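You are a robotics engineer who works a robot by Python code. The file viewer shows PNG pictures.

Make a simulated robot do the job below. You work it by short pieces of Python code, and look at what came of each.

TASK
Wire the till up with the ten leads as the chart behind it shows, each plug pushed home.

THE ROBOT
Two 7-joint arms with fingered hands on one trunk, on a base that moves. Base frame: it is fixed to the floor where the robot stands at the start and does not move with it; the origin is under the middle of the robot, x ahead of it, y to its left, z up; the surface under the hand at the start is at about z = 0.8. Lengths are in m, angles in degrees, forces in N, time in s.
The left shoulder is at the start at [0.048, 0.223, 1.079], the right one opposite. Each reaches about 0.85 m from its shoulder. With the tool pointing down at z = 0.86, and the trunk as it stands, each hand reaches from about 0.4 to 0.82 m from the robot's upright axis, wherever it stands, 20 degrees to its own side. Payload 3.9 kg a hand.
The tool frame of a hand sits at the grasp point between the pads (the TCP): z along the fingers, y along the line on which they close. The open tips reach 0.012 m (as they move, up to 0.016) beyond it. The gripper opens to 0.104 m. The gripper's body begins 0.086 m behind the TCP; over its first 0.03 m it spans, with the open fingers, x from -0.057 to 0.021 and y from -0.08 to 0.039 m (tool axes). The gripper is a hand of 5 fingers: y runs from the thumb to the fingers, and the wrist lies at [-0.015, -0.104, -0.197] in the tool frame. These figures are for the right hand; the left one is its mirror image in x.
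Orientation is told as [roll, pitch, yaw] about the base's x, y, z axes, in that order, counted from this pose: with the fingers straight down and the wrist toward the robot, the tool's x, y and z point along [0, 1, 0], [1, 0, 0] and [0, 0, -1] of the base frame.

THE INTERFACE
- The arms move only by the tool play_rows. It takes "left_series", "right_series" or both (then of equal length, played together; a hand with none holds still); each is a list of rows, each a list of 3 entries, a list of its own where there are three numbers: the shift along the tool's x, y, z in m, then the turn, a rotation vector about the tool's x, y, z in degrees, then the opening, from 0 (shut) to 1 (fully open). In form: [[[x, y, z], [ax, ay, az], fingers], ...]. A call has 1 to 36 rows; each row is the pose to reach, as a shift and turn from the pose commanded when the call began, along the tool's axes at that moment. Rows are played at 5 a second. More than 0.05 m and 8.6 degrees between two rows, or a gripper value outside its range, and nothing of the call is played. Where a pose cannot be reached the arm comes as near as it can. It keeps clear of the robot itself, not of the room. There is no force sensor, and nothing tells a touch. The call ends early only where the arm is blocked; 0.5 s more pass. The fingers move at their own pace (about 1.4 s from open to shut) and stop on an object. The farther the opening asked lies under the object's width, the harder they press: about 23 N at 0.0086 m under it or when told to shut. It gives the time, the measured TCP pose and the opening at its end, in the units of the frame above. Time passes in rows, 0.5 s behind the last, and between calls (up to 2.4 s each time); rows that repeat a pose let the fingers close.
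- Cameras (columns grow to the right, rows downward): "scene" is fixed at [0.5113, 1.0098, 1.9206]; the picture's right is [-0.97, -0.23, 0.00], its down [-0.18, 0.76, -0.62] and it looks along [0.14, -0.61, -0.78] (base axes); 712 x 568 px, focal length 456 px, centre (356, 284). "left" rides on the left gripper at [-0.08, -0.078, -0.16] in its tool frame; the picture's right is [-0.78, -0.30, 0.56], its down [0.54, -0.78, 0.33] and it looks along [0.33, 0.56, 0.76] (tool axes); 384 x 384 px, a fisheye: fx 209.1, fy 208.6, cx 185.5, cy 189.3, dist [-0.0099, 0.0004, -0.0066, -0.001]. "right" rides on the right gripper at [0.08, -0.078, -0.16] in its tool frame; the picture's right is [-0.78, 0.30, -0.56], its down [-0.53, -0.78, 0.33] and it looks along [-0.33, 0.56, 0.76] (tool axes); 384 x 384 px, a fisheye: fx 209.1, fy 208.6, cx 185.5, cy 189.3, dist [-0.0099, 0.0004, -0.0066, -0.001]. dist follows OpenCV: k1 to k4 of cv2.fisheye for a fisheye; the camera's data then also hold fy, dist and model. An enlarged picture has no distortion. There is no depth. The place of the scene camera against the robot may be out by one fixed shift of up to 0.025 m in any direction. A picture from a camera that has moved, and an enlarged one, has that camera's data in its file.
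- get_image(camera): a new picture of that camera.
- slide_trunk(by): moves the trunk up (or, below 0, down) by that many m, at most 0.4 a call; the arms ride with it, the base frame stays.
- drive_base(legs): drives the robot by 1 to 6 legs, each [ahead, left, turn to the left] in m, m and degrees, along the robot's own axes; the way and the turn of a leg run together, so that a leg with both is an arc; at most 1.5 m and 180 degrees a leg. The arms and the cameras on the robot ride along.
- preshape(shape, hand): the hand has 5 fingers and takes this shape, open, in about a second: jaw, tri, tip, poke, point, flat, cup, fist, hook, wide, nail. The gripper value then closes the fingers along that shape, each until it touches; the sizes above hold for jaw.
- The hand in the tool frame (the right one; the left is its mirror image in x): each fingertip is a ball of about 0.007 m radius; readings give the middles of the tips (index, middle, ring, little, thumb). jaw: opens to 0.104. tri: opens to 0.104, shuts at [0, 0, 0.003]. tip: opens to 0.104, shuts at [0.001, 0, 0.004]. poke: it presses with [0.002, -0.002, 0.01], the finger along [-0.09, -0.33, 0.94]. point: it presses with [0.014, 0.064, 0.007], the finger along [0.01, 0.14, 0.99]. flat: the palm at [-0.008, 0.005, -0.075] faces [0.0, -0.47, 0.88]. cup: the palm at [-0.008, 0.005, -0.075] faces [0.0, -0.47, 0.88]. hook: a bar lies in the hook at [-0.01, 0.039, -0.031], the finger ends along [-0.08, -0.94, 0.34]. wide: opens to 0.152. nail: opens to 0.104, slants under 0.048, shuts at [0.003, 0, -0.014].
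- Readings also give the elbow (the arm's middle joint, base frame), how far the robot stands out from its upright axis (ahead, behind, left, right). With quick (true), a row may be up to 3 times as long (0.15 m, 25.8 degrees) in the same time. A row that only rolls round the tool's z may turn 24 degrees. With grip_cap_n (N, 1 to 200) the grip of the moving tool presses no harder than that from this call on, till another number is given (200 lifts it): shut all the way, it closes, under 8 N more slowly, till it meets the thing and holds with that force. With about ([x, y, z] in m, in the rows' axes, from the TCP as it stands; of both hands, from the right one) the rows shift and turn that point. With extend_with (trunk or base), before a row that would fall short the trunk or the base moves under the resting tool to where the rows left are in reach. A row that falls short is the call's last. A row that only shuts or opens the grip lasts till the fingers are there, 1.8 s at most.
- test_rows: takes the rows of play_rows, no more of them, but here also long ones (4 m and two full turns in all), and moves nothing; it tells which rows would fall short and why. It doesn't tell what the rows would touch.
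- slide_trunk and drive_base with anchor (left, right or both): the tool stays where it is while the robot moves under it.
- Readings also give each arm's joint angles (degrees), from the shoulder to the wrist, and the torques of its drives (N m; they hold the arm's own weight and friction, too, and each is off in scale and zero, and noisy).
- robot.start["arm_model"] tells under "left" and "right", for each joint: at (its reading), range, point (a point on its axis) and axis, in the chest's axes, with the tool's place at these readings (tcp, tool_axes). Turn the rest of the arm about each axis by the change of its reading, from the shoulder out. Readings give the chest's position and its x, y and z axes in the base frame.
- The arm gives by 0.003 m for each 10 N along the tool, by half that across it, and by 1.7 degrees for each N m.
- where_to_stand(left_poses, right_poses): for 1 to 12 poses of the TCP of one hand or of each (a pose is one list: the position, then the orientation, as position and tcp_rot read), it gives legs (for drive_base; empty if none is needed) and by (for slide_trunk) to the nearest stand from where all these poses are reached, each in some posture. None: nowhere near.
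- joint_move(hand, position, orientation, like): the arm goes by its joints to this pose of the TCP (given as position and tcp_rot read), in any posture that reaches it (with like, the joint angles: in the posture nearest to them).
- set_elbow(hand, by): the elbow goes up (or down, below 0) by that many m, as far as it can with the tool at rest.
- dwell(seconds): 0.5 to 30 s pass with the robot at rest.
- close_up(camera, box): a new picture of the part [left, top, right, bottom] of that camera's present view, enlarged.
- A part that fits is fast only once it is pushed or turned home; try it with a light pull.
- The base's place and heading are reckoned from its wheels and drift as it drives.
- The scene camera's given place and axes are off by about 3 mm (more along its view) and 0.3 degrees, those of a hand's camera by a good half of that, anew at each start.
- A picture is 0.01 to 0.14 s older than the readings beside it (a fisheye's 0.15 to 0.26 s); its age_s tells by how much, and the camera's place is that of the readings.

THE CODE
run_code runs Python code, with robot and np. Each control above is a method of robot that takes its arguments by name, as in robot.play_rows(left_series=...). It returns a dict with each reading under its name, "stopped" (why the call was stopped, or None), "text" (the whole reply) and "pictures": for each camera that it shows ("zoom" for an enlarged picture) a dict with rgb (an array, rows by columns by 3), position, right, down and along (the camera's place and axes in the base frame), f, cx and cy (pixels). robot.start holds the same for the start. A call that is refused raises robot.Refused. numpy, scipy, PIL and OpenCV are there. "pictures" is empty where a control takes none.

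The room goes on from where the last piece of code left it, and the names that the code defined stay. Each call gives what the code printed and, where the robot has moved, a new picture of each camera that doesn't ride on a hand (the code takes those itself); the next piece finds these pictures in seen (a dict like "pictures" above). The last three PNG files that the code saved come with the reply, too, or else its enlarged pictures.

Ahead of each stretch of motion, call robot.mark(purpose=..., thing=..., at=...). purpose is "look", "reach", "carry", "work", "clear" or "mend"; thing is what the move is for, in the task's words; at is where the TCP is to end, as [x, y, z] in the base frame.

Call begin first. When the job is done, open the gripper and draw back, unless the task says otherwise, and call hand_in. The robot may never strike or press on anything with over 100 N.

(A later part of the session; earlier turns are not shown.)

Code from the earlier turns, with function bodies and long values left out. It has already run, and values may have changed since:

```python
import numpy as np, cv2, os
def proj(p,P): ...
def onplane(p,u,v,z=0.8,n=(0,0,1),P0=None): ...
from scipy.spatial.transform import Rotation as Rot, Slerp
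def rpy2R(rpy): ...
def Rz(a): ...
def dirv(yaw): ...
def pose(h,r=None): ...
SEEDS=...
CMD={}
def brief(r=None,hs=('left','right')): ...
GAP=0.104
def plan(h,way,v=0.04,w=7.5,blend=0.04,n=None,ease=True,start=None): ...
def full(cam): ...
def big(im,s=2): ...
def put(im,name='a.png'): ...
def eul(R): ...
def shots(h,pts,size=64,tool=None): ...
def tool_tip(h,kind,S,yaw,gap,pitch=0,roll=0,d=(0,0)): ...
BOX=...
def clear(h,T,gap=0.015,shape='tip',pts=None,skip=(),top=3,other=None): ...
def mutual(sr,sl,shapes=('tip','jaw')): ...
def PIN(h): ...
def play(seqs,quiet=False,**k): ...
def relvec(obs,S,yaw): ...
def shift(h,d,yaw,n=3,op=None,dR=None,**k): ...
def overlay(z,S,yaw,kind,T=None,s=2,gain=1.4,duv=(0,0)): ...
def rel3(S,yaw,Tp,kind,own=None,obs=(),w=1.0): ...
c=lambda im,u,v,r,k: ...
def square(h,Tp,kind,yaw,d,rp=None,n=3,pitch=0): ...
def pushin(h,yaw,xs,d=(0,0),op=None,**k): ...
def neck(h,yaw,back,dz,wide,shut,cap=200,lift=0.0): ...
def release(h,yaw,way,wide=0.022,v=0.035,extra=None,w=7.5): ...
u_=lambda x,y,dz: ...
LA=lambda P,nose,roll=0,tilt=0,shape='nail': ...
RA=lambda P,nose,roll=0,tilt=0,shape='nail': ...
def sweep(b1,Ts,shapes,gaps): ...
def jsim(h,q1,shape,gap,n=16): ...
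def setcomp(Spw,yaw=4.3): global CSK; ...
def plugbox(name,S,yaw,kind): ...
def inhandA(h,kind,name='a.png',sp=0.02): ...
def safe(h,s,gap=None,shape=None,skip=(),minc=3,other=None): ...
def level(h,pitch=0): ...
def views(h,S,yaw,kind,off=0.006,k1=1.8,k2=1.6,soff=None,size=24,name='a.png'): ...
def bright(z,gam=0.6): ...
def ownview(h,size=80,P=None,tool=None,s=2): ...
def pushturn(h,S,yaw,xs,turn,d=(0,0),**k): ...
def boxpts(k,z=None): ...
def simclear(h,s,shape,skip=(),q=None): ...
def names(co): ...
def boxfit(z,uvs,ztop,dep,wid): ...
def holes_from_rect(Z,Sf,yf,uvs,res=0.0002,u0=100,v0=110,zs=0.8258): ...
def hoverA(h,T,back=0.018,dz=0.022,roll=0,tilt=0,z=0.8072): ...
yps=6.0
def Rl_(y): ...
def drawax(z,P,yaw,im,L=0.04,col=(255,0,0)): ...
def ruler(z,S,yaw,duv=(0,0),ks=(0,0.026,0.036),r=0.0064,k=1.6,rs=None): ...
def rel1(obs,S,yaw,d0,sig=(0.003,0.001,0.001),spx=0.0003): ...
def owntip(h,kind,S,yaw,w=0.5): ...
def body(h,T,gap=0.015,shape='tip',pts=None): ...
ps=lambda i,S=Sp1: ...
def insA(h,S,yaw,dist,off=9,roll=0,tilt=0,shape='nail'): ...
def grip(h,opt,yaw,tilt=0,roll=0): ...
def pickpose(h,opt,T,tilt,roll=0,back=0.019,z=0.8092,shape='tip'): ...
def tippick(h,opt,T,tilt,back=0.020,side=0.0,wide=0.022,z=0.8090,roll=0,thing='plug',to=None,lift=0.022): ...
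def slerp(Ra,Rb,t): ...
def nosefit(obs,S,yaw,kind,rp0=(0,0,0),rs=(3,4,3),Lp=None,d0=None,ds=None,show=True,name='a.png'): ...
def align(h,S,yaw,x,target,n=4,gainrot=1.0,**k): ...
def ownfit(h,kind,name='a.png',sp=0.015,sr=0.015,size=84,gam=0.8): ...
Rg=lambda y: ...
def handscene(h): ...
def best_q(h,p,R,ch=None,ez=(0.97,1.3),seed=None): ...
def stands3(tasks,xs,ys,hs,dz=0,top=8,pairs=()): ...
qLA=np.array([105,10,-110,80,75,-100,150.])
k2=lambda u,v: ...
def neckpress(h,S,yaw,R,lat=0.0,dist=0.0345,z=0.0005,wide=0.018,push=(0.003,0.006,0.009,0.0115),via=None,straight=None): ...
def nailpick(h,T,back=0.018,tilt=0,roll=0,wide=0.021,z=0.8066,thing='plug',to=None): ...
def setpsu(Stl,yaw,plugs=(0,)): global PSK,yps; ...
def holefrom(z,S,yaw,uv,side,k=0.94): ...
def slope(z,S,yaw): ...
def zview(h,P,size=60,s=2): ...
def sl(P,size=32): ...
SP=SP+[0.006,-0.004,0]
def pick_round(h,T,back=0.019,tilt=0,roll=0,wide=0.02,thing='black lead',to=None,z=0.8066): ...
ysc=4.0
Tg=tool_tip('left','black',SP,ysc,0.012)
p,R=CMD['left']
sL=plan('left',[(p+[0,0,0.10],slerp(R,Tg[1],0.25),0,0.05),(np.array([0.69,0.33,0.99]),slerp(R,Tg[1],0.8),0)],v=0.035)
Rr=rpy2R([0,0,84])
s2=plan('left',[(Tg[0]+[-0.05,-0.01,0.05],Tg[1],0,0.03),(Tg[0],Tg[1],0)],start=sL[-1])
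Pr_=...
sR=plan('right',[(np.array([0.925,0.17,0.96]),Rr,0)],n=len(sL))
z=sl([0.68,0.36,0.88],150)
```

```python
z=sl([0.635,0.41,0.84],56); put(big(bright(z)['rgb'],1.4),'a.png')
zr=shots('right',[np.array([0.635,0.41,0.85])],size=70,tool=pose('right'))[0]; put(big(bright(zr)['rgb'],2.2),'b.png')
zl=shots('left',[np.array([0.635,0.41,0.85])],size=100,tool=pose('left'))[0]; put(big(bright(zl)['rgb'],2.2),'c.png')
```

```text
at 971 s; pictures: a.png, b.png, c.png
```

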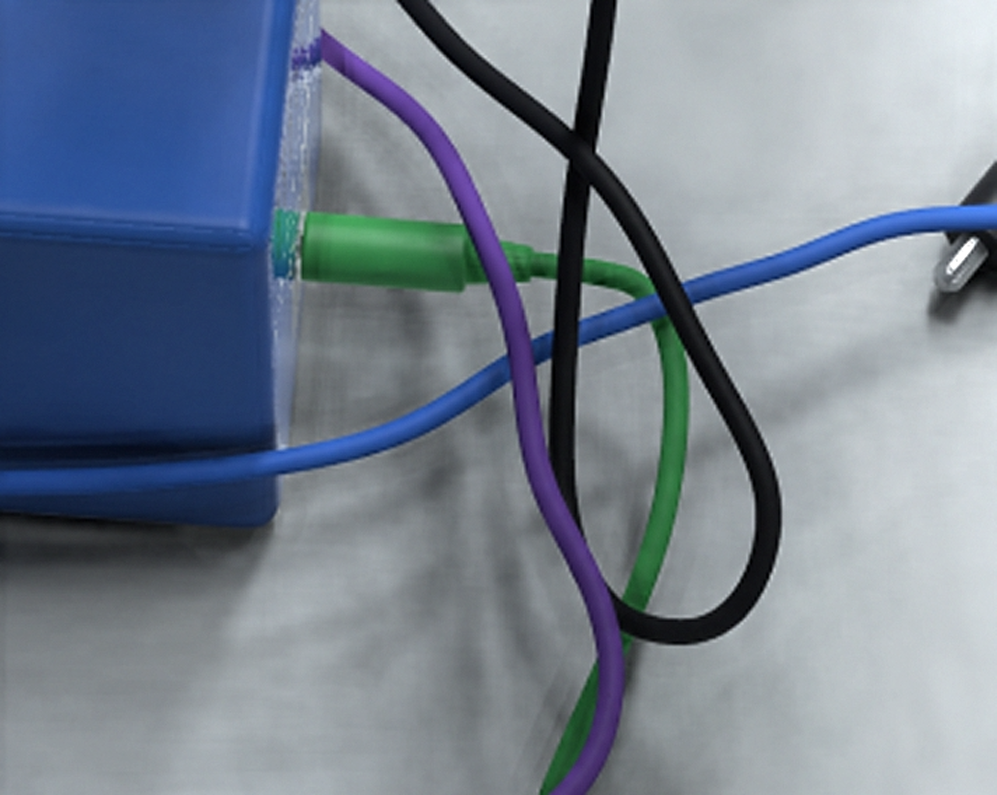

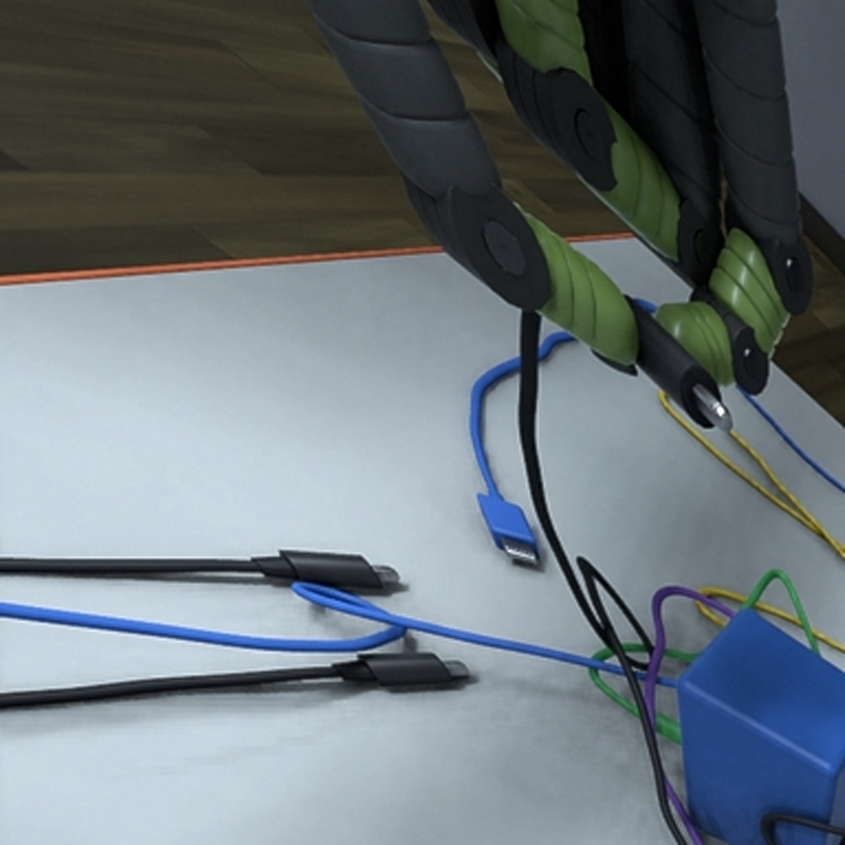

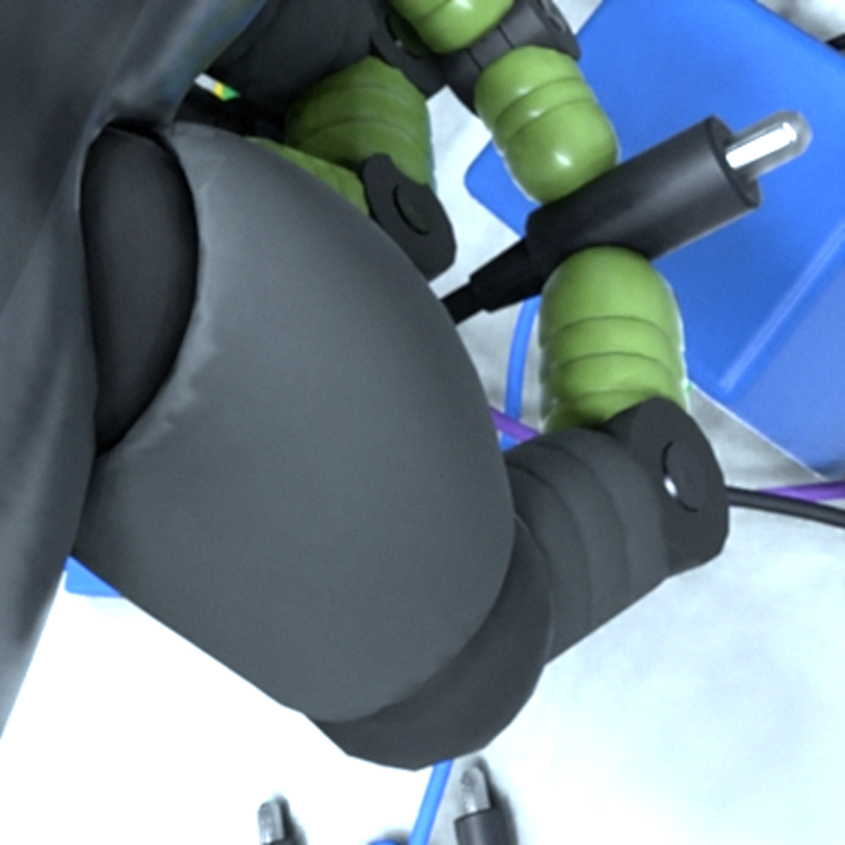

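```python
im=big(bright(zr)['rgb'],2.2).copy()
for (u,v),col in (((565,335),(255,0,0)),((690,632),(0,255,0)),((580,150),(255,255,0)),((600,10),(255,0,255))):
    for zz_ in np.arange(0.81,0.97,0.01):
        P=onplane(z,u/1.4,v/1.4,zz_); uv=proj(zr,P)*2.2
        cv2.circle(im,tuple(int(x) for x in uv),2,col,-1)
        if round(zz_*100)%4==0: cv2.putText(im,'%.2f'%zz_,tuple(int(x) for x in uv),0,0.3,col,1)
put(big(im[420:845,420:845],2.2),'a.png')
```

```text
at 971 s; pictures: a.png
```

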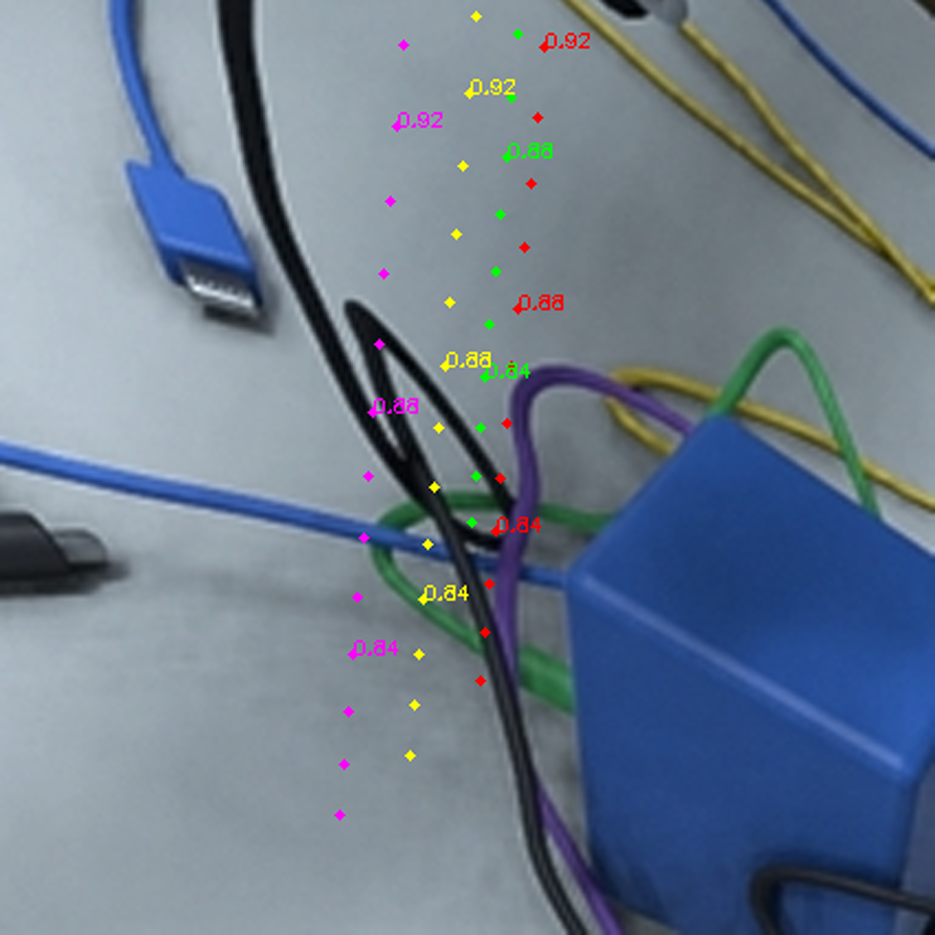

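```python
Tg=tool_tip('left','black',SP,ysc,0.014)
s2=plan('left',[(Tg[0]+[-0.05,-0.015,0.05],Tg[1],0,0.04),(Tg[0]+[-0.01,0,0.004],Tg[1],0,0.004),(Tg[0],Tg[1],0)],v=0.035)
if safe('left',s2,gap=0.007): play({'left':s2},quiet=True,grip_cap_n=200)
brief()
zz=views('left',SP,ysc,'black',off=0.012)
z=sl([0.72,0.40,0.87],150); put(big(bright(z)['rgb'],1.5),'b.png')
```

```text
left 10 rows; clear (16.2, 'comp', 'index', 9) q [ 112.   26. -117.   65.   72.  -87.  128.] OK
left [0.8746 0.4865 0.8797] [-13.3, 0.3, 95.0] gap 0.0047 q [ 112   26 -117   65   72  -87  129] elb [0.54 0.48 1.13] err mm [ 2.5 -0.   0.6] deg 0.4
right [0.9263 0.1686 0.959 ] [0.0, -0.1, 84.0] gap 0.0003 q [ 110    7 -104   34  136  -68  -52] elb [ 0.67 -0.1   1.14] err mm [ 1.3 -1.4 -1. ] deg 0.1
at 978 s; pictures: scene, a.png, b.png
```

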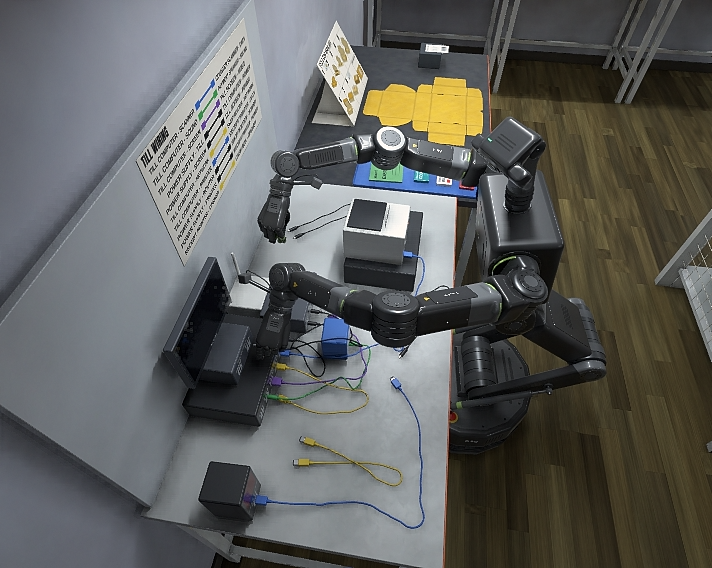

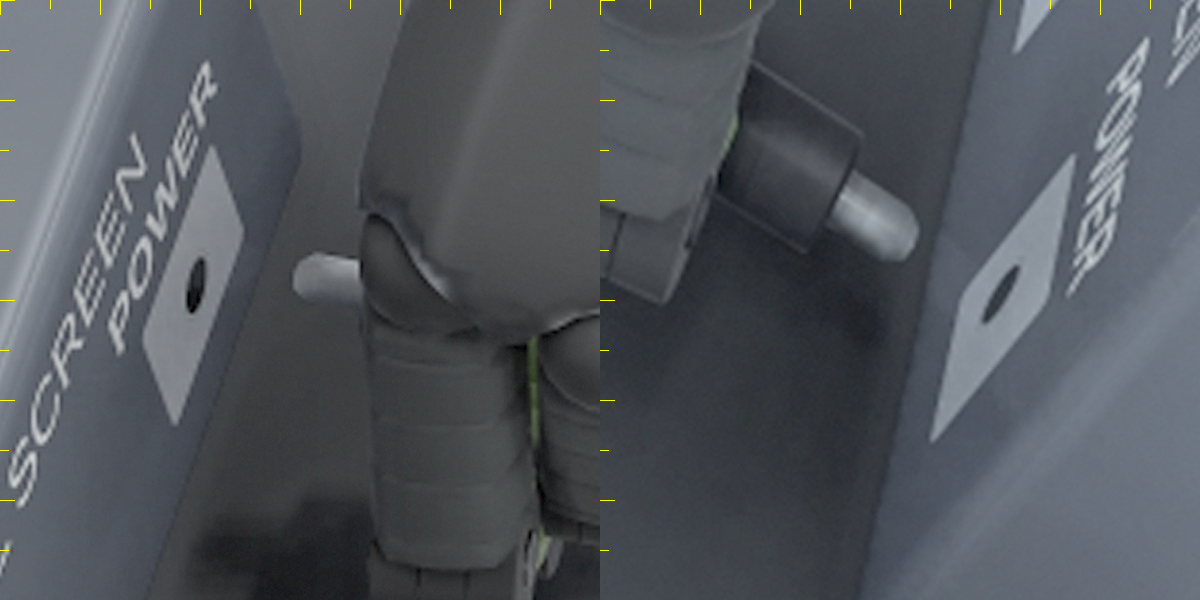

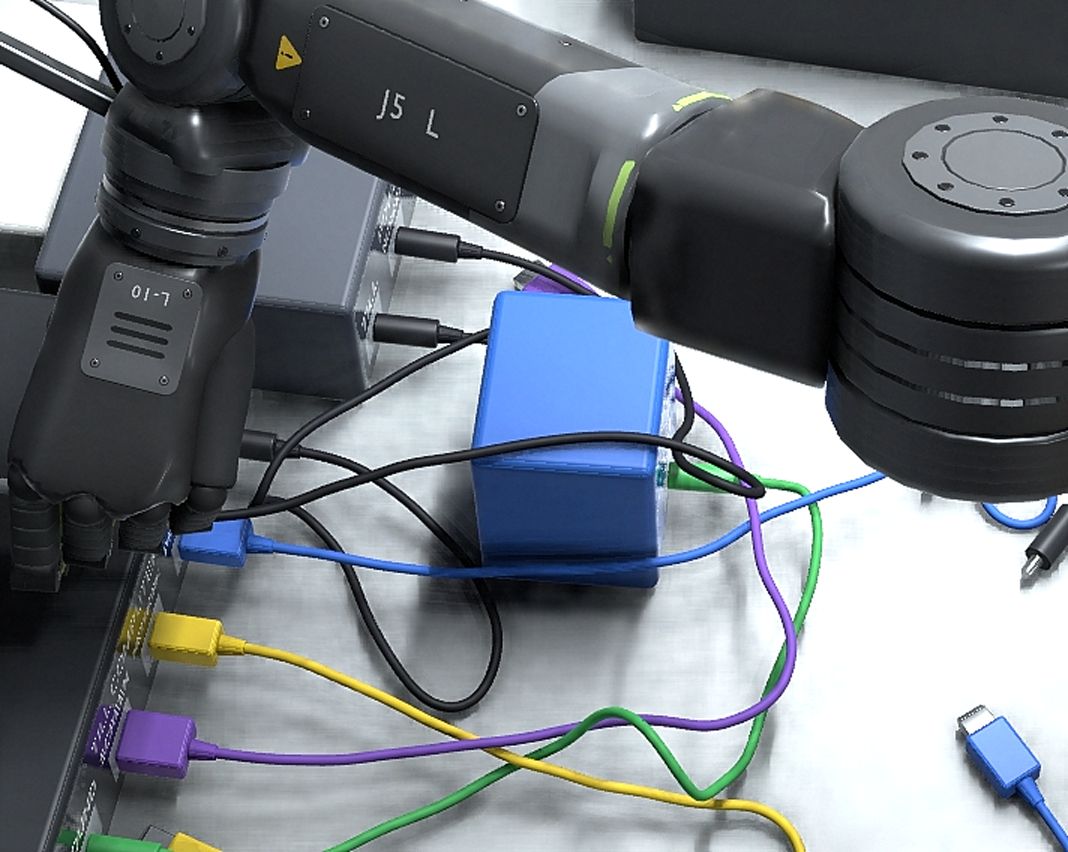

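```python
d=relvec([(zz[0],(196,285),(293,275)),(zz[1],(402,294),(315,245))],SP,ysc)
# direction of the plug from the right view
zr=zz[1]
for pit in (-4,0,4):
    ax=Rot.from_euler('xyz',[0,pit,ysc],degrees=True).as_matrix()[:,0]; P=SP+Rz(ysc)@d
    a,b=proj(zr,P),proj(zr,P-ax*0.02); print(pit,np.degrees(np.arctan2(*(a-b)[[1,0]])), end=' ')
    a,b=proj(zz[0],P),proj(zz[0],P-ax*0.02); print(np.degrees(np.arctan2(*(b-a)[[1,0]])))
print('seen',np.degrees(np.arctan2(135-60,863-752)),np.degrees(np.arctan2(252-197,806-718)))
To=ownfit('left','black',name='b.png')
```

```text
tip-hole (in,left,up) mm [-10.7  -2.9   0.2] res [0.16 0.06 0.15 0.04]
-4 34.062380412478596 10.07252527220092
0 37.740869885100615 8.097267167653413
4 41.42046990990241 6.050481379302012
seen 34.04593735660166 32.005383208083494
black front [0.8917 0.4868 0.891 ] rpy [-0.  -0.   6.7] (110, 0.19) pinch in plug frame [-20.2   0.6   2.3]
at 980 s; pictures: b.png
```

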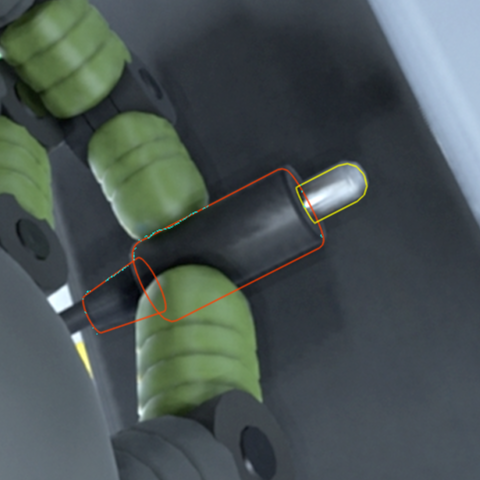

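```python
robot.mark(purpose='work',thing='black plug into screen POWER',at=[float(x) for x in CMD['left'][0]+dirv(ysc)*0.021])
shift('left',[0.0075,0.0029,0.0],ysc,quiet=True)
zz=views('left',SP,ysc,'black',off=0.008)
```

```text
at 983 s; pictures: scene, a.png
```

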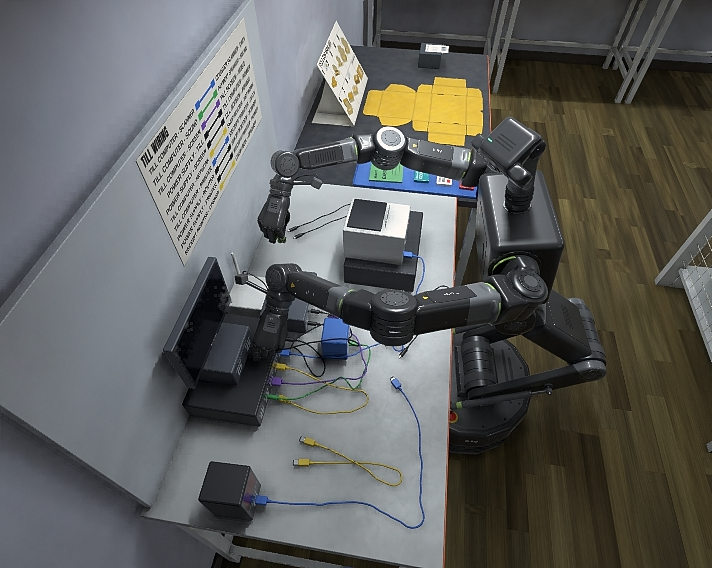

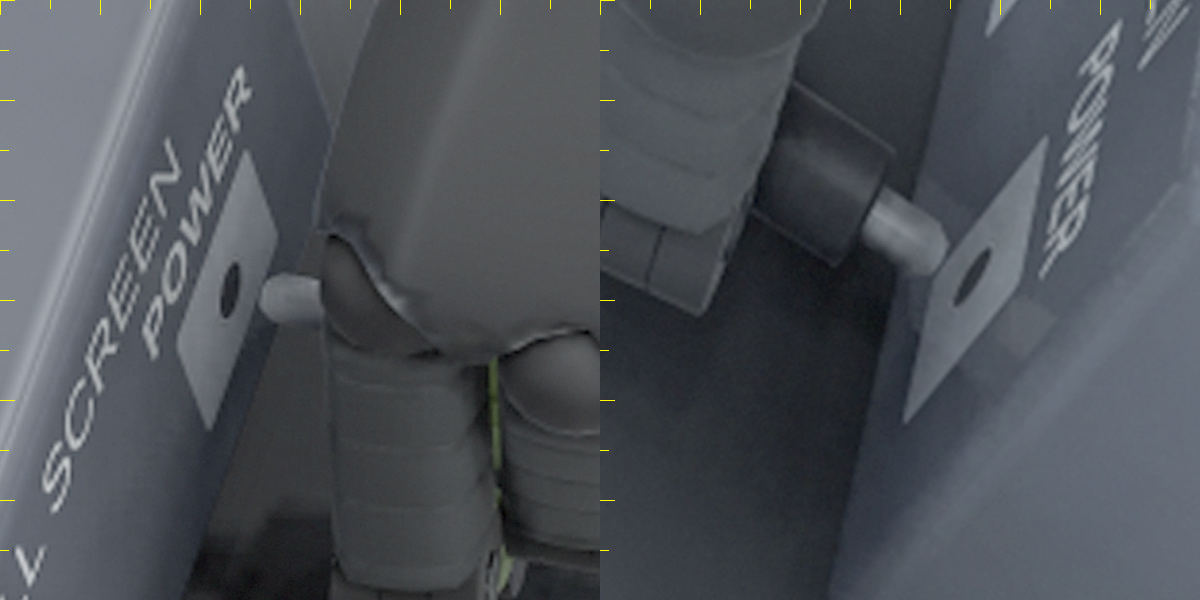

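```python
d=relvec([(zz[0],(231,290),(259,296)),(zz[1],(373,276),(344,259))],SP,ysc)
pushin('left',ysc,[0.003,0.006,0.009,0.012],d=(-d[1],-d[2]))
zz=views('left',SP,ysc,'black',off=0.008)
```

```text
tip-hole (in,left,up) mm [-3.3  0.  -0.5] res [0.11 0.04 0.11 0.03]
force [ 6.6 -0.3  0. ] moved mm [ 9.6  1.7 -0.5] lag mm [0.5 0.5 0.3] tips [-0.004, 0.0091, -0.0141] [-0.0013, -0.0119, -0.0163]
at 987 s; pictures: scene, a.png
```

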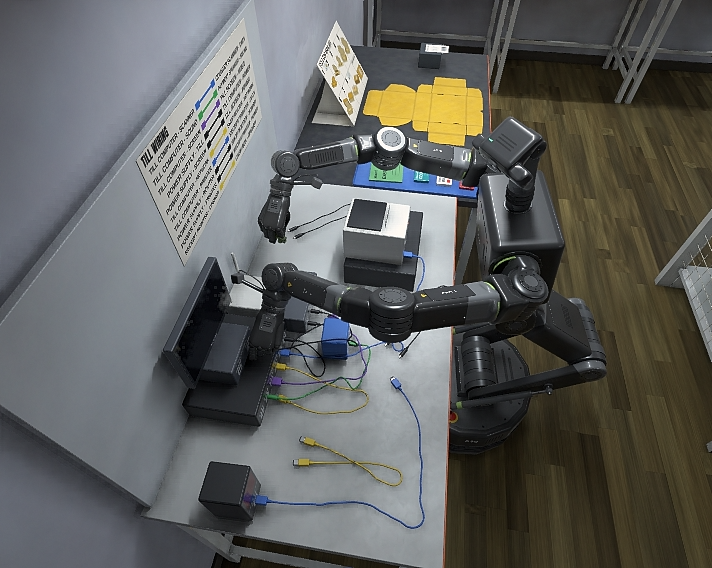

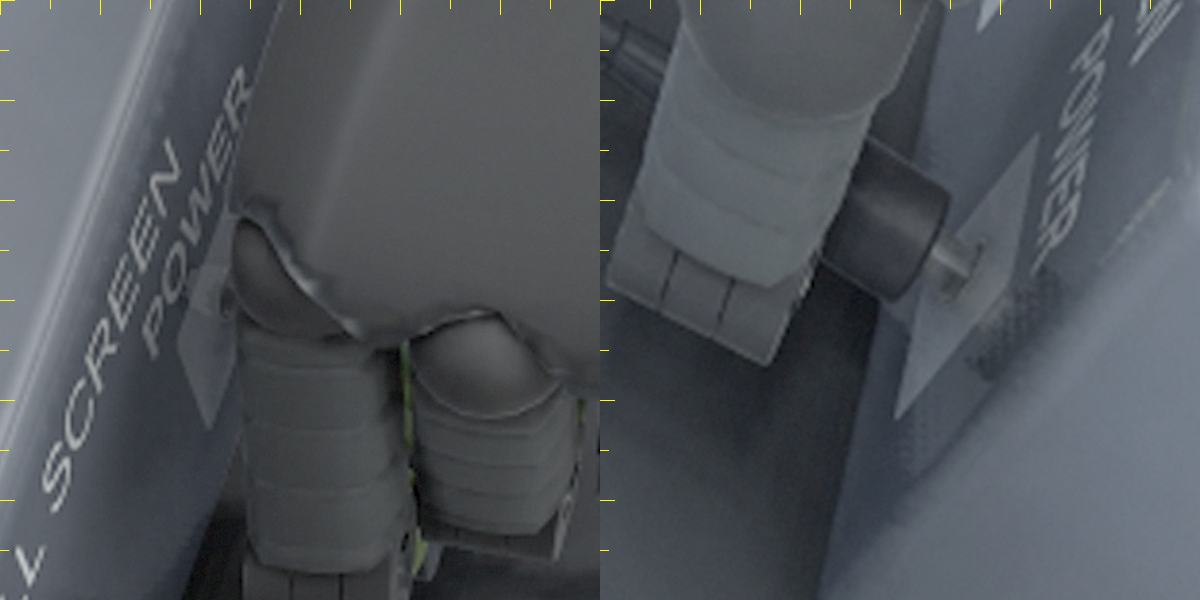

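```python
pushturn('left',SP,ysc,[0.002,0.004,0.006,0.008],3)
zz=views('left',SP,ysc,'black',off=0.008)
```

```text
force [ 6.1  0.7 -1.3] moved mm [ 5.2 -1.8  0. ] lag mm [-2.   0.   0.3] tips [-0.004, 0.0091, -0.0141] [-0.0013, -0.0112, -0.0157]
at 992 s; pictures: scene, a.png
```

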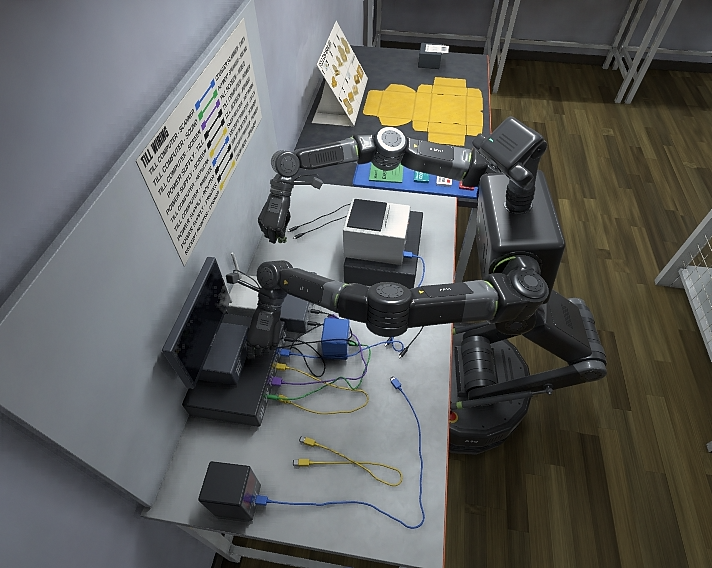

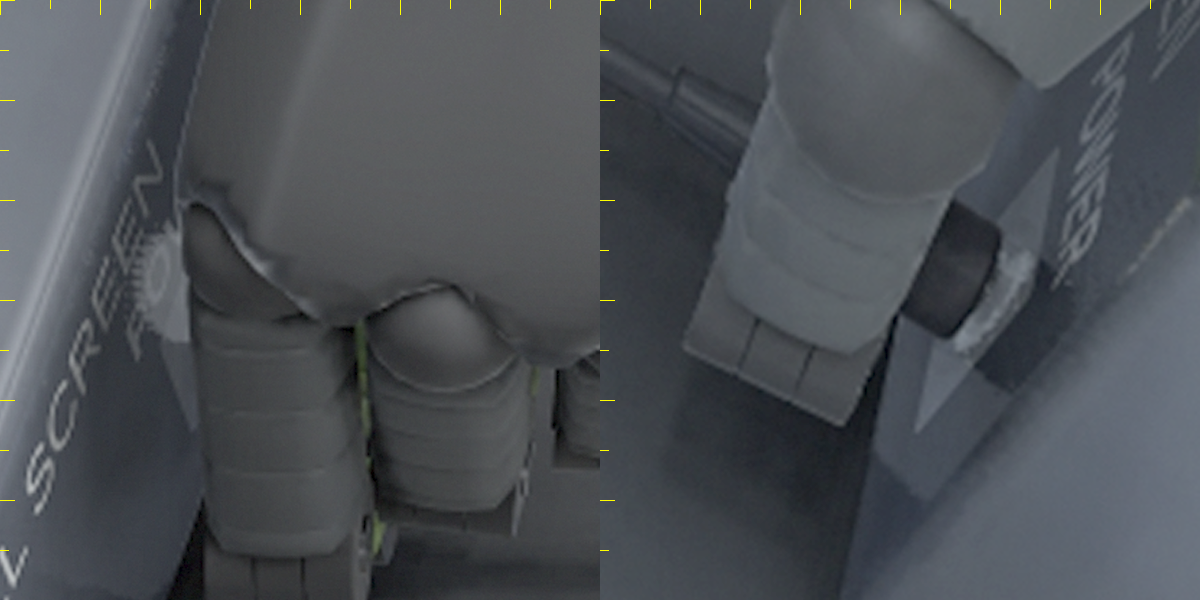

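```python
pushturn('left',SP,ysc,[0.002,0.004,0.006],1.5)
zz=views('left',SP+dirv(ysc)*0.004,ysc,'black',off=0.008)
```

```text
force [ 2.1 -1.6 -1.2] moved mm [7.  1.1 0.5] lag mm [-0.9  1.6  0.8] tips [-0.0041, 0.0092, -0.013] [0.0005, -0.011, -0.0156]
at 996 s; pictures: scene, a.png
```

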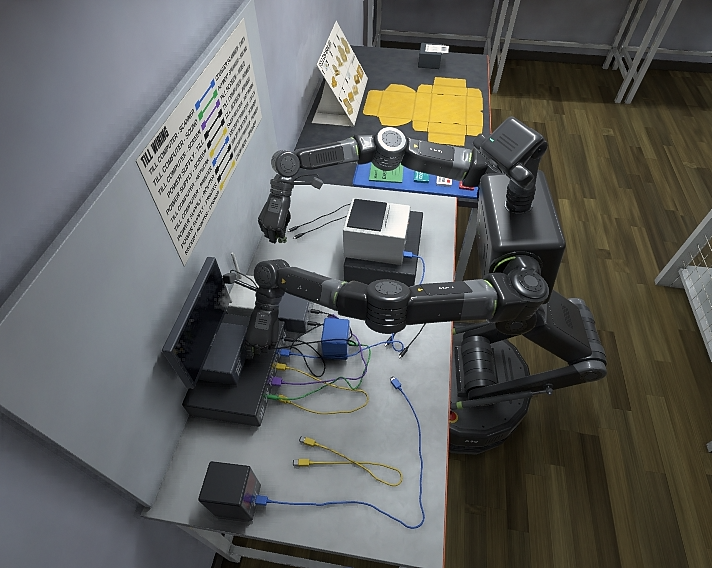

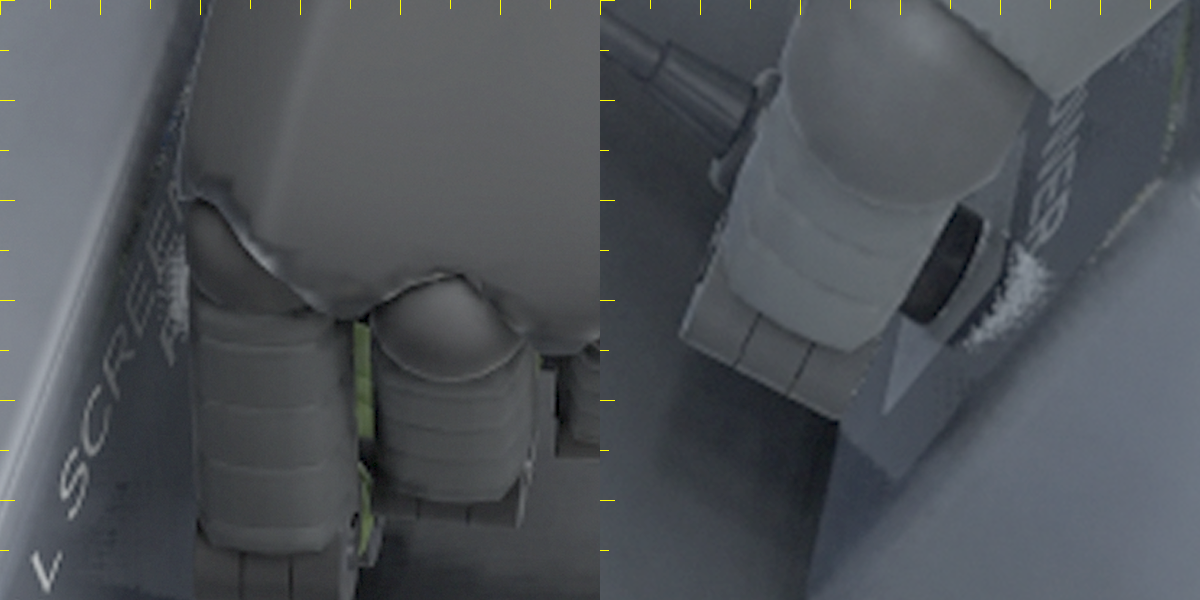

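```python
for i in (2,3):
    sk=dict(BOX)
    if i==3: BOX['pl_tmp']=((BOX['pl_ps1'][0][0]+0.0044,BOX['pl_ps1'][0][1]-0.0438),)+tuple(BOX['pl_ps1'][1:])
    for h in ('left','right'):
        for roll in ((0,6,10,16,22) if h=='left' else (0,6,12)):
            for tilt in (-6,0,6):
                Ti=insA(h,PSK[i],yps,0.014,off=5,roll=roll,tilt=tilt); print(i,h,roll,tilt,clear(h,Ti,0.007,'nail',top=3))
    BOX.pop('pl_tmp',None)
```

```text
2 left 0 -6 [(-4.7, 'psu', 'index'), (5.9, 'pl_ps1', 'index'), (18.9, 'table', 'index')]
2 left 0 0 [(-0.4, 'psu', 'index'), (6.1, 'pl_ps1', 'middle'), (13.7, 'printer', 'wrist')]
2 left 0 6 [(-4.1, 'printer', 'wrist'), (3.7, 'psu', 'thumb'), (4.7, 'pl_ps1', 'middle')]
2 left 6 -6 [(-7.2, 'psu', 'index'), (2.7, 'pl_ps1', 'index'), (17.8, 'table', 'index')]
2 left 6 0 [(-2.0, 'psu', 'index'), (2.3, 'pl_ps1', 'middle'), (17.6, 'table', 'index')]
2 left 6 6 [(1.1, 'pl_ps1', 'middle'), (3.2, 'psu', 'index'), (7.0, 'printer', 'wrist')]
2 left 10 -6 [(-7.5, 'psu', 'index'), (0.6, 'pl_ps1', 'index'), (17.0, 'table', 'index')]
2 left 10 0 [(-2.3, 'psu', 'index'), (-0.1, 'pl_ps1', 'middle'), (16.9, 'table', 'index')]
2 left 10 6 [(-1.2, 'pl_ps1', 'middle'), (3.0, 'psu', 'index'), (16.8, 'table', 'index')]
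2 left 16 -6 [(-7.5, 'psu', 'index'), (-3.1, 'pl_ps1', 'index'), (15.9, 'table', 'index')]
2 left 16 0 [(-3.7, 'pl_ps1', 'middle'), (-2.3, 'psu', 'index'), (15.8, 'table', 'index')]
2 left 16 6 [(-4.3, 'pl_ps1', 'middle'), (3.0, 'psu', 'index'), (15.7, 'table', 'index')]
2 left 22 -6 [(-10.2, 'psu', 'index'), (-7.0, 'pl_ps1', 'index'), (14.8, 'table', 'index')]
2 left 22 0 [(-6.8, 'pl_ps1', 'index'), (-4.3, 'psu', 'index'), (14.7, 'table', 'index')]
2 left 22 6 [(-6.7, 'pl_ps1', 'index'), (2.1, 'psu', 'index'), (14.6, 'table', 'index')]
2 right 0 -6 [(-4.7, 'psu', 'index'), (-2.4, 'pl_ps1', 'thumb'), (18.9, 'table', 'index')]
2 right 0 0 [(-2.1, 'pl_ps1', 'thumb'), (-0.4, 'psu', 'index'), (18.8, 'table', 'index')]
2 right 0 6 [(-1.9, 'pl_ps1', 'thumb'), (3.7, 'psu', 'thumb'), (18.7, 'table', 'index')]
2 right 6 -6 [(-7.2, 'psu', 'index'), (1.6, 'pl_ps1', 'thumb'), (17.8, 'table', 'index')]
2 right 6 0 [(-2.0, 'psu', 'index'), (1.9, 'pl_ps1', 'thumb'), (17.6, 'table', 'index')]
2 right 6 6 [(2.0, 'pl_ps1', 'thumb'), (3.2, 'psu', 'index'), (17.6, 'table', 'index')]
2 right 12 -6 [(-7.5, 'psu', 'index'), (5.6, 'pl_ps1', 'thumb'), (16.6, 'table', 'index')]
2 right 12 0 [(-2.3, 'psu', 'index'), (5.8, 'pl_ps1', 'thumb'), (16.5, 'table', 'index')]
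2 right 12 6 [(3.0, 'psu', 'index'), (5.9, 'pl_ps1', 'thumb'), (16.4, 'table', 'index')]
3 left 0 -6 [(-4.7, 'psu', 'index'), (5.9, 'pl_tmp', 'index'), (18.9, 'table', 'index')]
3 left 0 0 [(-0.4, 'psu', 'index'), (6.0, 'pl_tmp', 'middle'), (12.2, 'printer', 'wrist')]
3 left 0 6 [(-6.8, 'printer', 'wrist'), (4.1, 'psu', 'index'), (4.7, 'pl_tmp', 'middle')]
3 left 6 -6 [(-7.2, 'psu', 'index'), (2.7, 'pl_tmp', 'index'), (17.8, 'table', 'index')]
3 left 6 0 [(-2.0, 'psu', 'index'), (2.3, 'pl_tmp', 'middle'), (11.5, 'printer', 'wrist')]
3 left 6 6 [(-7.6, 'printer', 'wrist'), (1.1, 'pl_tmp', 'middle'), (3.2, 'psu', 'index')]
3 left 10 -6 [(-7.5, 'psu', 'index'), (0.6, 'pl_tmp', 'index'), (17.0, 'table', 'index')]
3 left 10 0 [(-2.3, 'psu', 'index'), (-0.1, 'pl_tmp', 'middle'), (12.4, 'printer', 'wrist')]
3 left 10 6 [(-6.5, 'printer', 'wrist'), (-1.2, 'pl_tmp', 'middle'), (3.0, 'psu', 'index')]
3 left 16 -6 [(-7.5, 'psu', 'index'), (-3.1, 'pl_tmp', 'index'), (15.9, 'table', 'index')]
3 left 16 0 [(-3.7, 'pl_tmp', 'middle'), (-2.3, 'psu', 'index'), (15.8, 'table', 'index')]
3 left 16 6 [(-4.3, 'pl_tmp', 'middle'), (3.0, 'printer', 'wrist'), (3.0, 'psu', 'index')]
3 left 22 -6 [(-10.2, 'psu', 'index'), (-7.0, 'pl_tmp', 'index'), (14.8, 'table', 'index')]
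3 left 22 0 [(-6.8, 'pl_tmp', 'index'), (-4.3, 'psu', 'index'), (14.7, 'table', 'index')]
3 left 22 6 [(-6.7, 'pl_tmp', 'index'), (2.1, 'psu', 'index'), (14.6, 'table', 'index')]
3 right 0 -6 [(-4.3, 'psu', 'thumb'), (-2.4, 'pl_tmp', 'thumb'), (18.9, 'table', 'index')]
3 right 0 0 [(-2.1, 'pl_tmp', 'thumb'), (0.5, 'psu', 'thumb'), (18.8, 'table', 'index')]
3 right 0 6 [(-1.9, 'pl_tmp', 'thumb'), (3.7, 'psu', 'thumb'), (18.7, 'table', 'index')]
3 right 6 -6 [(-3.1, 'psu', 'thumb'), (1.6, 'pl_tmp', 'thumb'), (17.8, 'table', 'index')]
3 right 6 0 [(1.0, 'psu', 'thumb'), (1.9, 'pl_tmp', 'thumb'), (17.6, 'table', 'index')]
3 right 6 6 [(2.0, 'pl_tmp', 'thumb'), (3.7, 'psu', 'thumb'), (14.1, 'cash', 'palm')]
3 right 12 -6 [(-2.6, 'psu', 'thumb'), (5.5, 'pl_tmp', 'thumb'), (16.6, 'table', 'index')]
3 right 12 0 [(1.0, 'psu', 'thumb'), (5.8, 'pl_tmp', 'thumb'), (13.9, 'cash', 'palm')]
3 right 12 6 [(3.7, 'psu', 'thumb'), (5.9, 'pl_tmp', 'thumb'), (8.7, 'cash', 'palm')]
at 996 s; pictures: none, as the robot has not moved
```

```python
Ti=insA('left',PSK[2],yps,0.016,off=3,tilt=2)
Tc=(np.array([0.522,0.378,0.809]),Rz(62)); Tp=hoverA('left',Tc,0.019,0,0,2)
print('pick'); stands3([('left',Tp,'nail',qLA)],[-0.05,0,0.05,0.1,0.15],[-0.05,0.05,0.15,0.25],[0,10,25,40],top=16)
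print('ins'); stands3([('left',Ti,'nail',qLA)],[0.05,0.1,0.15,0.2,0.25],[-0.05,0.05,0.15],[10,25,40],top=16)
print(BOX['paper'],BOX['table'])
```

```text
pick
12 [ 0.05 -0.05 25.  ] [12.] [143.] q7 [158.]
12 [-0.05 -0.05  0.  ] [12.] [143.] q7 [158.]
10 [ 0.   -0.05 10.  ] [10.] [144.] q7 [162.]
9 [ 0.1  -0.05 40.  ] [9.] [141.] q7 [154.]
7 [ 0.15 -0.05 40.  ] [7.] [145.] q7 [165.]
4 [ 0.1  -0.05 25.  ] [4.] [145.] q7 [168.]
3 [-0.05  0.05  0.  ] [3.] [142.] q7 [169.]
3 [ 0.   -0.05  0.  ] [3.] [143.] q7 [169.]
3 [ 0.05  0.05 25.  ] [3.] [142.] q7 [169.]
3 [ 0.1   0.05 40.  ] [3.] [140.] q7 [169.]
ins
21 [ 0.25 -0.05 10.  ] [21.] [17.] q7 [143.]
20 [ 0.25  0.05 10.  ] [20.] [21.] q7 [149.]
20 [ 0.2  -0.05 10.  ] [23.] [10.] q7 [132.]
19 [ 0.2   0.05 10.  ] [19.] [14.] q7 [137.]
18 [ 0.25 -0.05 25.  ] [18.] [9.] q7 [129.]
13 [ 0.25  0.15 10.  ] [13.] [24.] q7 [151.]
7 [ 0.25  0.05 25.  ] [7.] [14.] q7 [131.]
6 [ 0.15 -0.05 10.  ] [15.] [-4.] q7 [112.]
5 [ 0.2   0.15 10.  ] [5.] [15.] q7 [131.]
((np.float64(0.6259242320146388), np.float64(0.09208018889303439)), 3.2, 0.006, 0.08, 1.0, 1.03) ((np.float64(0.3479242320146387), np.float64(0.8620801888930345)), 4, 0.75, 1.2, 0.76, 0.8)
at 996 s; pictures: none, as the robot has not moved
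```

```python
qRA=np.array(qLA)*np.array([1,1,1,1,1,1,1]); print(qLA,[ (j['range']) for j in robot.start['arm_model']['right']['joints']] if 'joints' in robot.start['arm_model']['right'] else robot.start['arm_model']['right'])
print(SEEDS)
z=sl([0.93,0.0,0.81],64); put(big(bright(z)['rgb'],1.2),'a.png')
```

```text
[ 105.   10. -110.   80.   75. -100.  150.] {'at': [130.94, 8.76, -81.59, 95.06, -92.84, 98.05, -94.13], 'range': [[-66.0, 170.0], [-23.0, 147.0], [-147.0, 147.0], [2.0, 144.0], [-164.0, 164.0], [-115.0, 115.0], [-172.0, 172.0]], 'point': [[0.0394, -0.1561, 0.0002], [0.0395, -0.2256, 0.0], [0.1128, -0.2407, 0.0637], [0.2843, -0.2564, 0.2164], [0.2945, -0.1622, 0.2445], [0.2846, 0.0407, 0.2761], [0.3232, 0.0409, 0.2369]], 'axis': [[0.0003, -1.0, -0.0024], [0.6556, 0.002, -0.7551], [0.7463, -0.1536, 0.6476], [-0.6653, -0.1464, 0.7321], [-0.0483, 0.987, 0.1535], [-0.7111, 0.0739, -0.6992], [0.7013, 0.0034, -0.7129]], 'slides': [False, False, False, False, False, False, False], 'tcp': [0.414, 0.0565, 0.0943], 'tool_axes': [[-0.001, 1.0, 0.0037], [0.9914, 0.0005, 0.131], [0.131, 0.0038, -0.9914]]}
[[70, 30, -65, 95, 70, -55, -40], [100, 20, -100, 95, 75, -70, 60], [60, 60, -40, 110, 90, -60, -40], [110, 50, -110, 100, 90, -40, 0], [80, 10, -80, 70, 60, -70, 100], [80, 50, -70, 60, 90, -60, -120]]
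at 999 s; pictures: a.png
```

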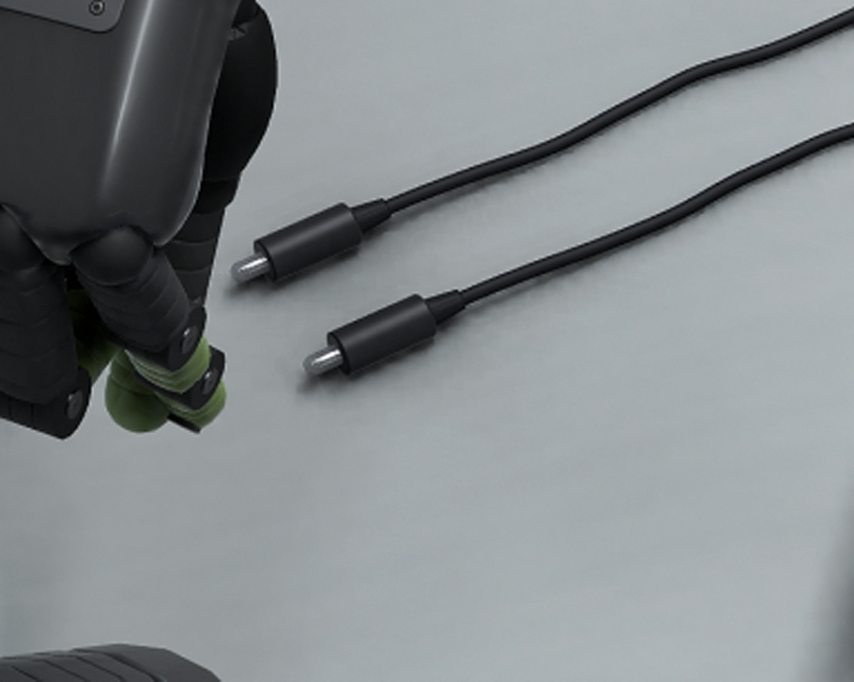

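```python
def pl2(z,s,f,r,zc=0.809):
    Pf=onplane(z,f[0]/s,f[1]/s,zc); Pr=onplane(z,r[0]/s,r[1]/s,zc); y=np.degrees(np.arctan2(*(Pf-Pr)[[1,0]])); print(np.round(Pf,4),round(y,1)); return (Pf,Rz(y))
TD1=pl2(z,1.2,(336,355),(428,315)); TD2=pl2(z,1.2,(263,260),(353,224))
print('side dist',(TD2[0]-TD1[0])@TD1[1][:,1],(TD2[0]-TD1[0])@TD1[1][:,0])
sd=np.array([100,20,-100,95,75,-70,60.])
TpC=hoverA('right',Tc,0.019,0,12,4); TiC=insA('right',PSK[2],yps,0.016,off=3,tilt=4,roll=12); TiD=insA('right',PSK[3],yps,0.016,off=3,tilt=4,roll=12); TpD=hoverA('right',TD2,0.019,0,12,4)
print(clear('right',TpD,0.02,'nail'),clear('right',TpC,0.02,'nail'))
print('C pick+ins'); stands3([('right',TpC,'nail',sd),('right',TiC,'nail',qLA)],[0.05,0.12,0.2,0.26],[0.3,0.4,0.5,0.6],[-20,-5,10],top=8)
print('D pick+ins'); stands3([('right',TpD,'nail',sd),('right',TiD,'nail',qLA),('right',TiC,'nail',qLA)],[0.2,0.26,0.3],[0.2,0.3,0.4,0.5],[-20,-5,10],top=8)
```

```text
[0.9525 0.0086 0.809 ] 45.7
[ 0.9813 -0.0198  0.809 ] 43.9
side dist -0.04047534963793803 -9.105678919579308e-05
[(-4.4, 'table', 'index'), (63.8, 'wall', 'cam'), (102.3, 'printer', 'wrist')] [(-4.4, 'table', 'index'), (77.2, 'pl_spk', 'index'), (111.3, 'speaker', 'index')]
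C pick+ins
25 [ 0.12  0.3  10.  ] [26. 25.] [31. 27.] q7 [146. 134.]
17 [ 0.05  0.5  10.  ] [17. 19.] [140. 111.] q7 [124. 105.]
16 [ 0.12  0.5  -5.  ] [16. 28.] [143.  89.] q7 [131. 112.]
14 [ 0.05  0.6  10.  ] [15. 14.] [170. 107.] q7 [93. 93.]
13 [ 0.12  0.4  10.  ] [13. 28.] [136.  36.] q7 [153. 134.]
13 [ 0.12  0.6  -5.  ] [13. 30.] [182. 111.] q7 [115. 103.]
12 [  0.2   0.5 -20. ] [12. 21.] [184.  48.] q7 [144. 118.]
12 [  0.26   0.4  -20.  ] [12. 18.] [117.   5.] q7 [156. 138.]
D pick+ins
14 [ 0.3  0.3 -5. ] [40. 14. 14.] [ 8. 61. 90.] q7 [ 75. 158. 158.]
12 [ 0.2  0.2 10. ] [32. 21. 21.] [ 2. 31. 14.] q7 [ 72. 151. 151.]
11 [ 0.26  0.2  10.  ] [40. 11. 12.] [38. 59. 75.] q7 [ 88. 161. 160.]
9 [ 0.26  0.3  10.  ] [40. 11.  9.] [12. 60. 87.] q7 [ 77. 161. 162.]
-7 [ 0.3  0.2 -5. ] [40. 12. 10.] [ 33.  36. -17.] q7 [ 86. 160. 160.]
-7 [ 0.26  0.4  10.  ] [40. 17. 13.] [-17.   6. -11.] q7 [ 61. 155. 159.]
-12 [ 0.3  0.4 10. ] [40. 12.  7.] [ -4.  -6. -22.] q7 [ 69. 160. 165.]
-15 [ 0.3  0.4 -5. ] [40. 19. 15.] [-25.   4.  81.] q7 [ 59. 153. 157.]
at 999 s; pictures: none, as the robot has not moved
```

```python
robot.mark(purpose='clear',thing='black plug in screen POWER',at=[0.85,0.47,0.96])
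p,R=CMD['left']
s=release('left',ysc,[(np.array([0.855,0.475,0.96]),Rz(-15)@R,0.02/GAP)],wide=0.02)
play({'left':s},quiet=True); brief()
zz=views('left',SP+dirv(ysc)*0.002,ysc,'black',off=0.012)
```

```text
left [0.8576 0.4735 0.96  ] [-13.3, 0.0, 84.5] gap 0.0192 q [ 121   31 -115   75   73  -88  120] elb [0.51 0.5  1.18] err mm [ 2.6 -1.5  0. ] deg 0.3
right [0.9273 0.1693 0.9573] [0.1, -0.1, 84.0] gap 0.0003 q [ 110    7 -104   34  136  -69  -53] elb [ 0.67 -0.1   1.14] err mm [ 2.3 -0.7 -2.7] deg 0.1
at 1002 s; pictures: scene, a.png
```

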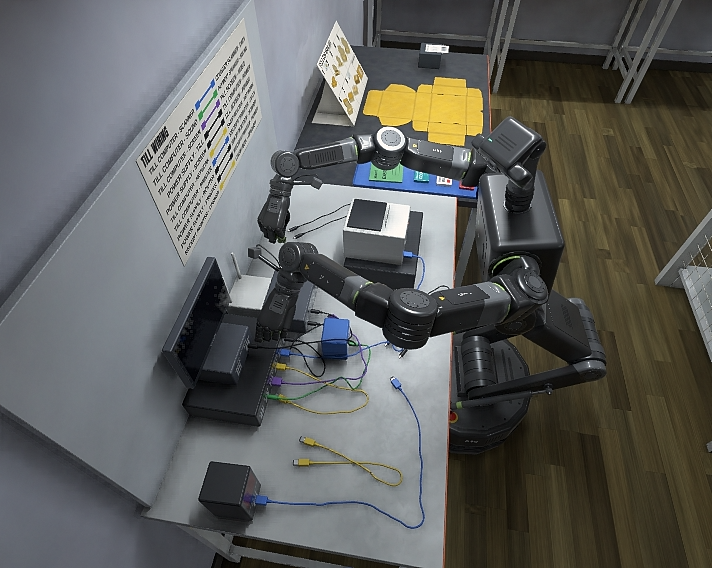

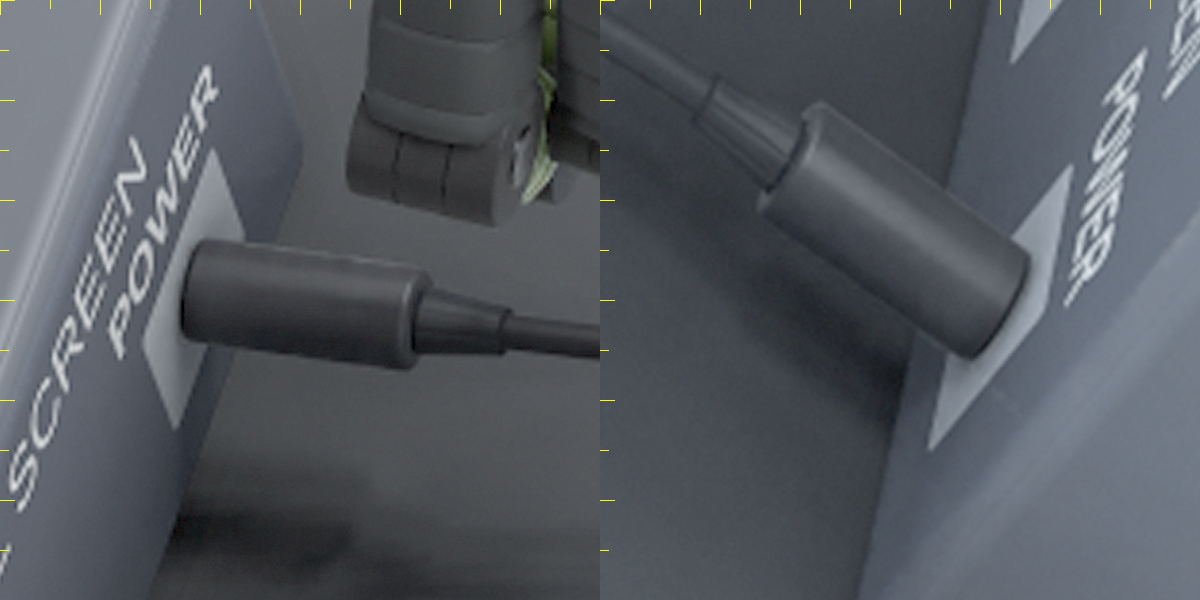

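```python
S_=SP+dirv(ysc)*0.002
ims=[ruler(zz[0],S_,ysc,duv=np.array([196,289])-proj(zz[0],S_),rs=(0.0064,0.0064,0.003)),ruler(zz[1],S_,ysc,duv=np.array([400,303])-proj(zz[1],S_),rs=(0.0064,0.0064,0.003))]
put(np.hstack(ims),'a.png')
```

```text
at 1002 s; pictures: a.png
```

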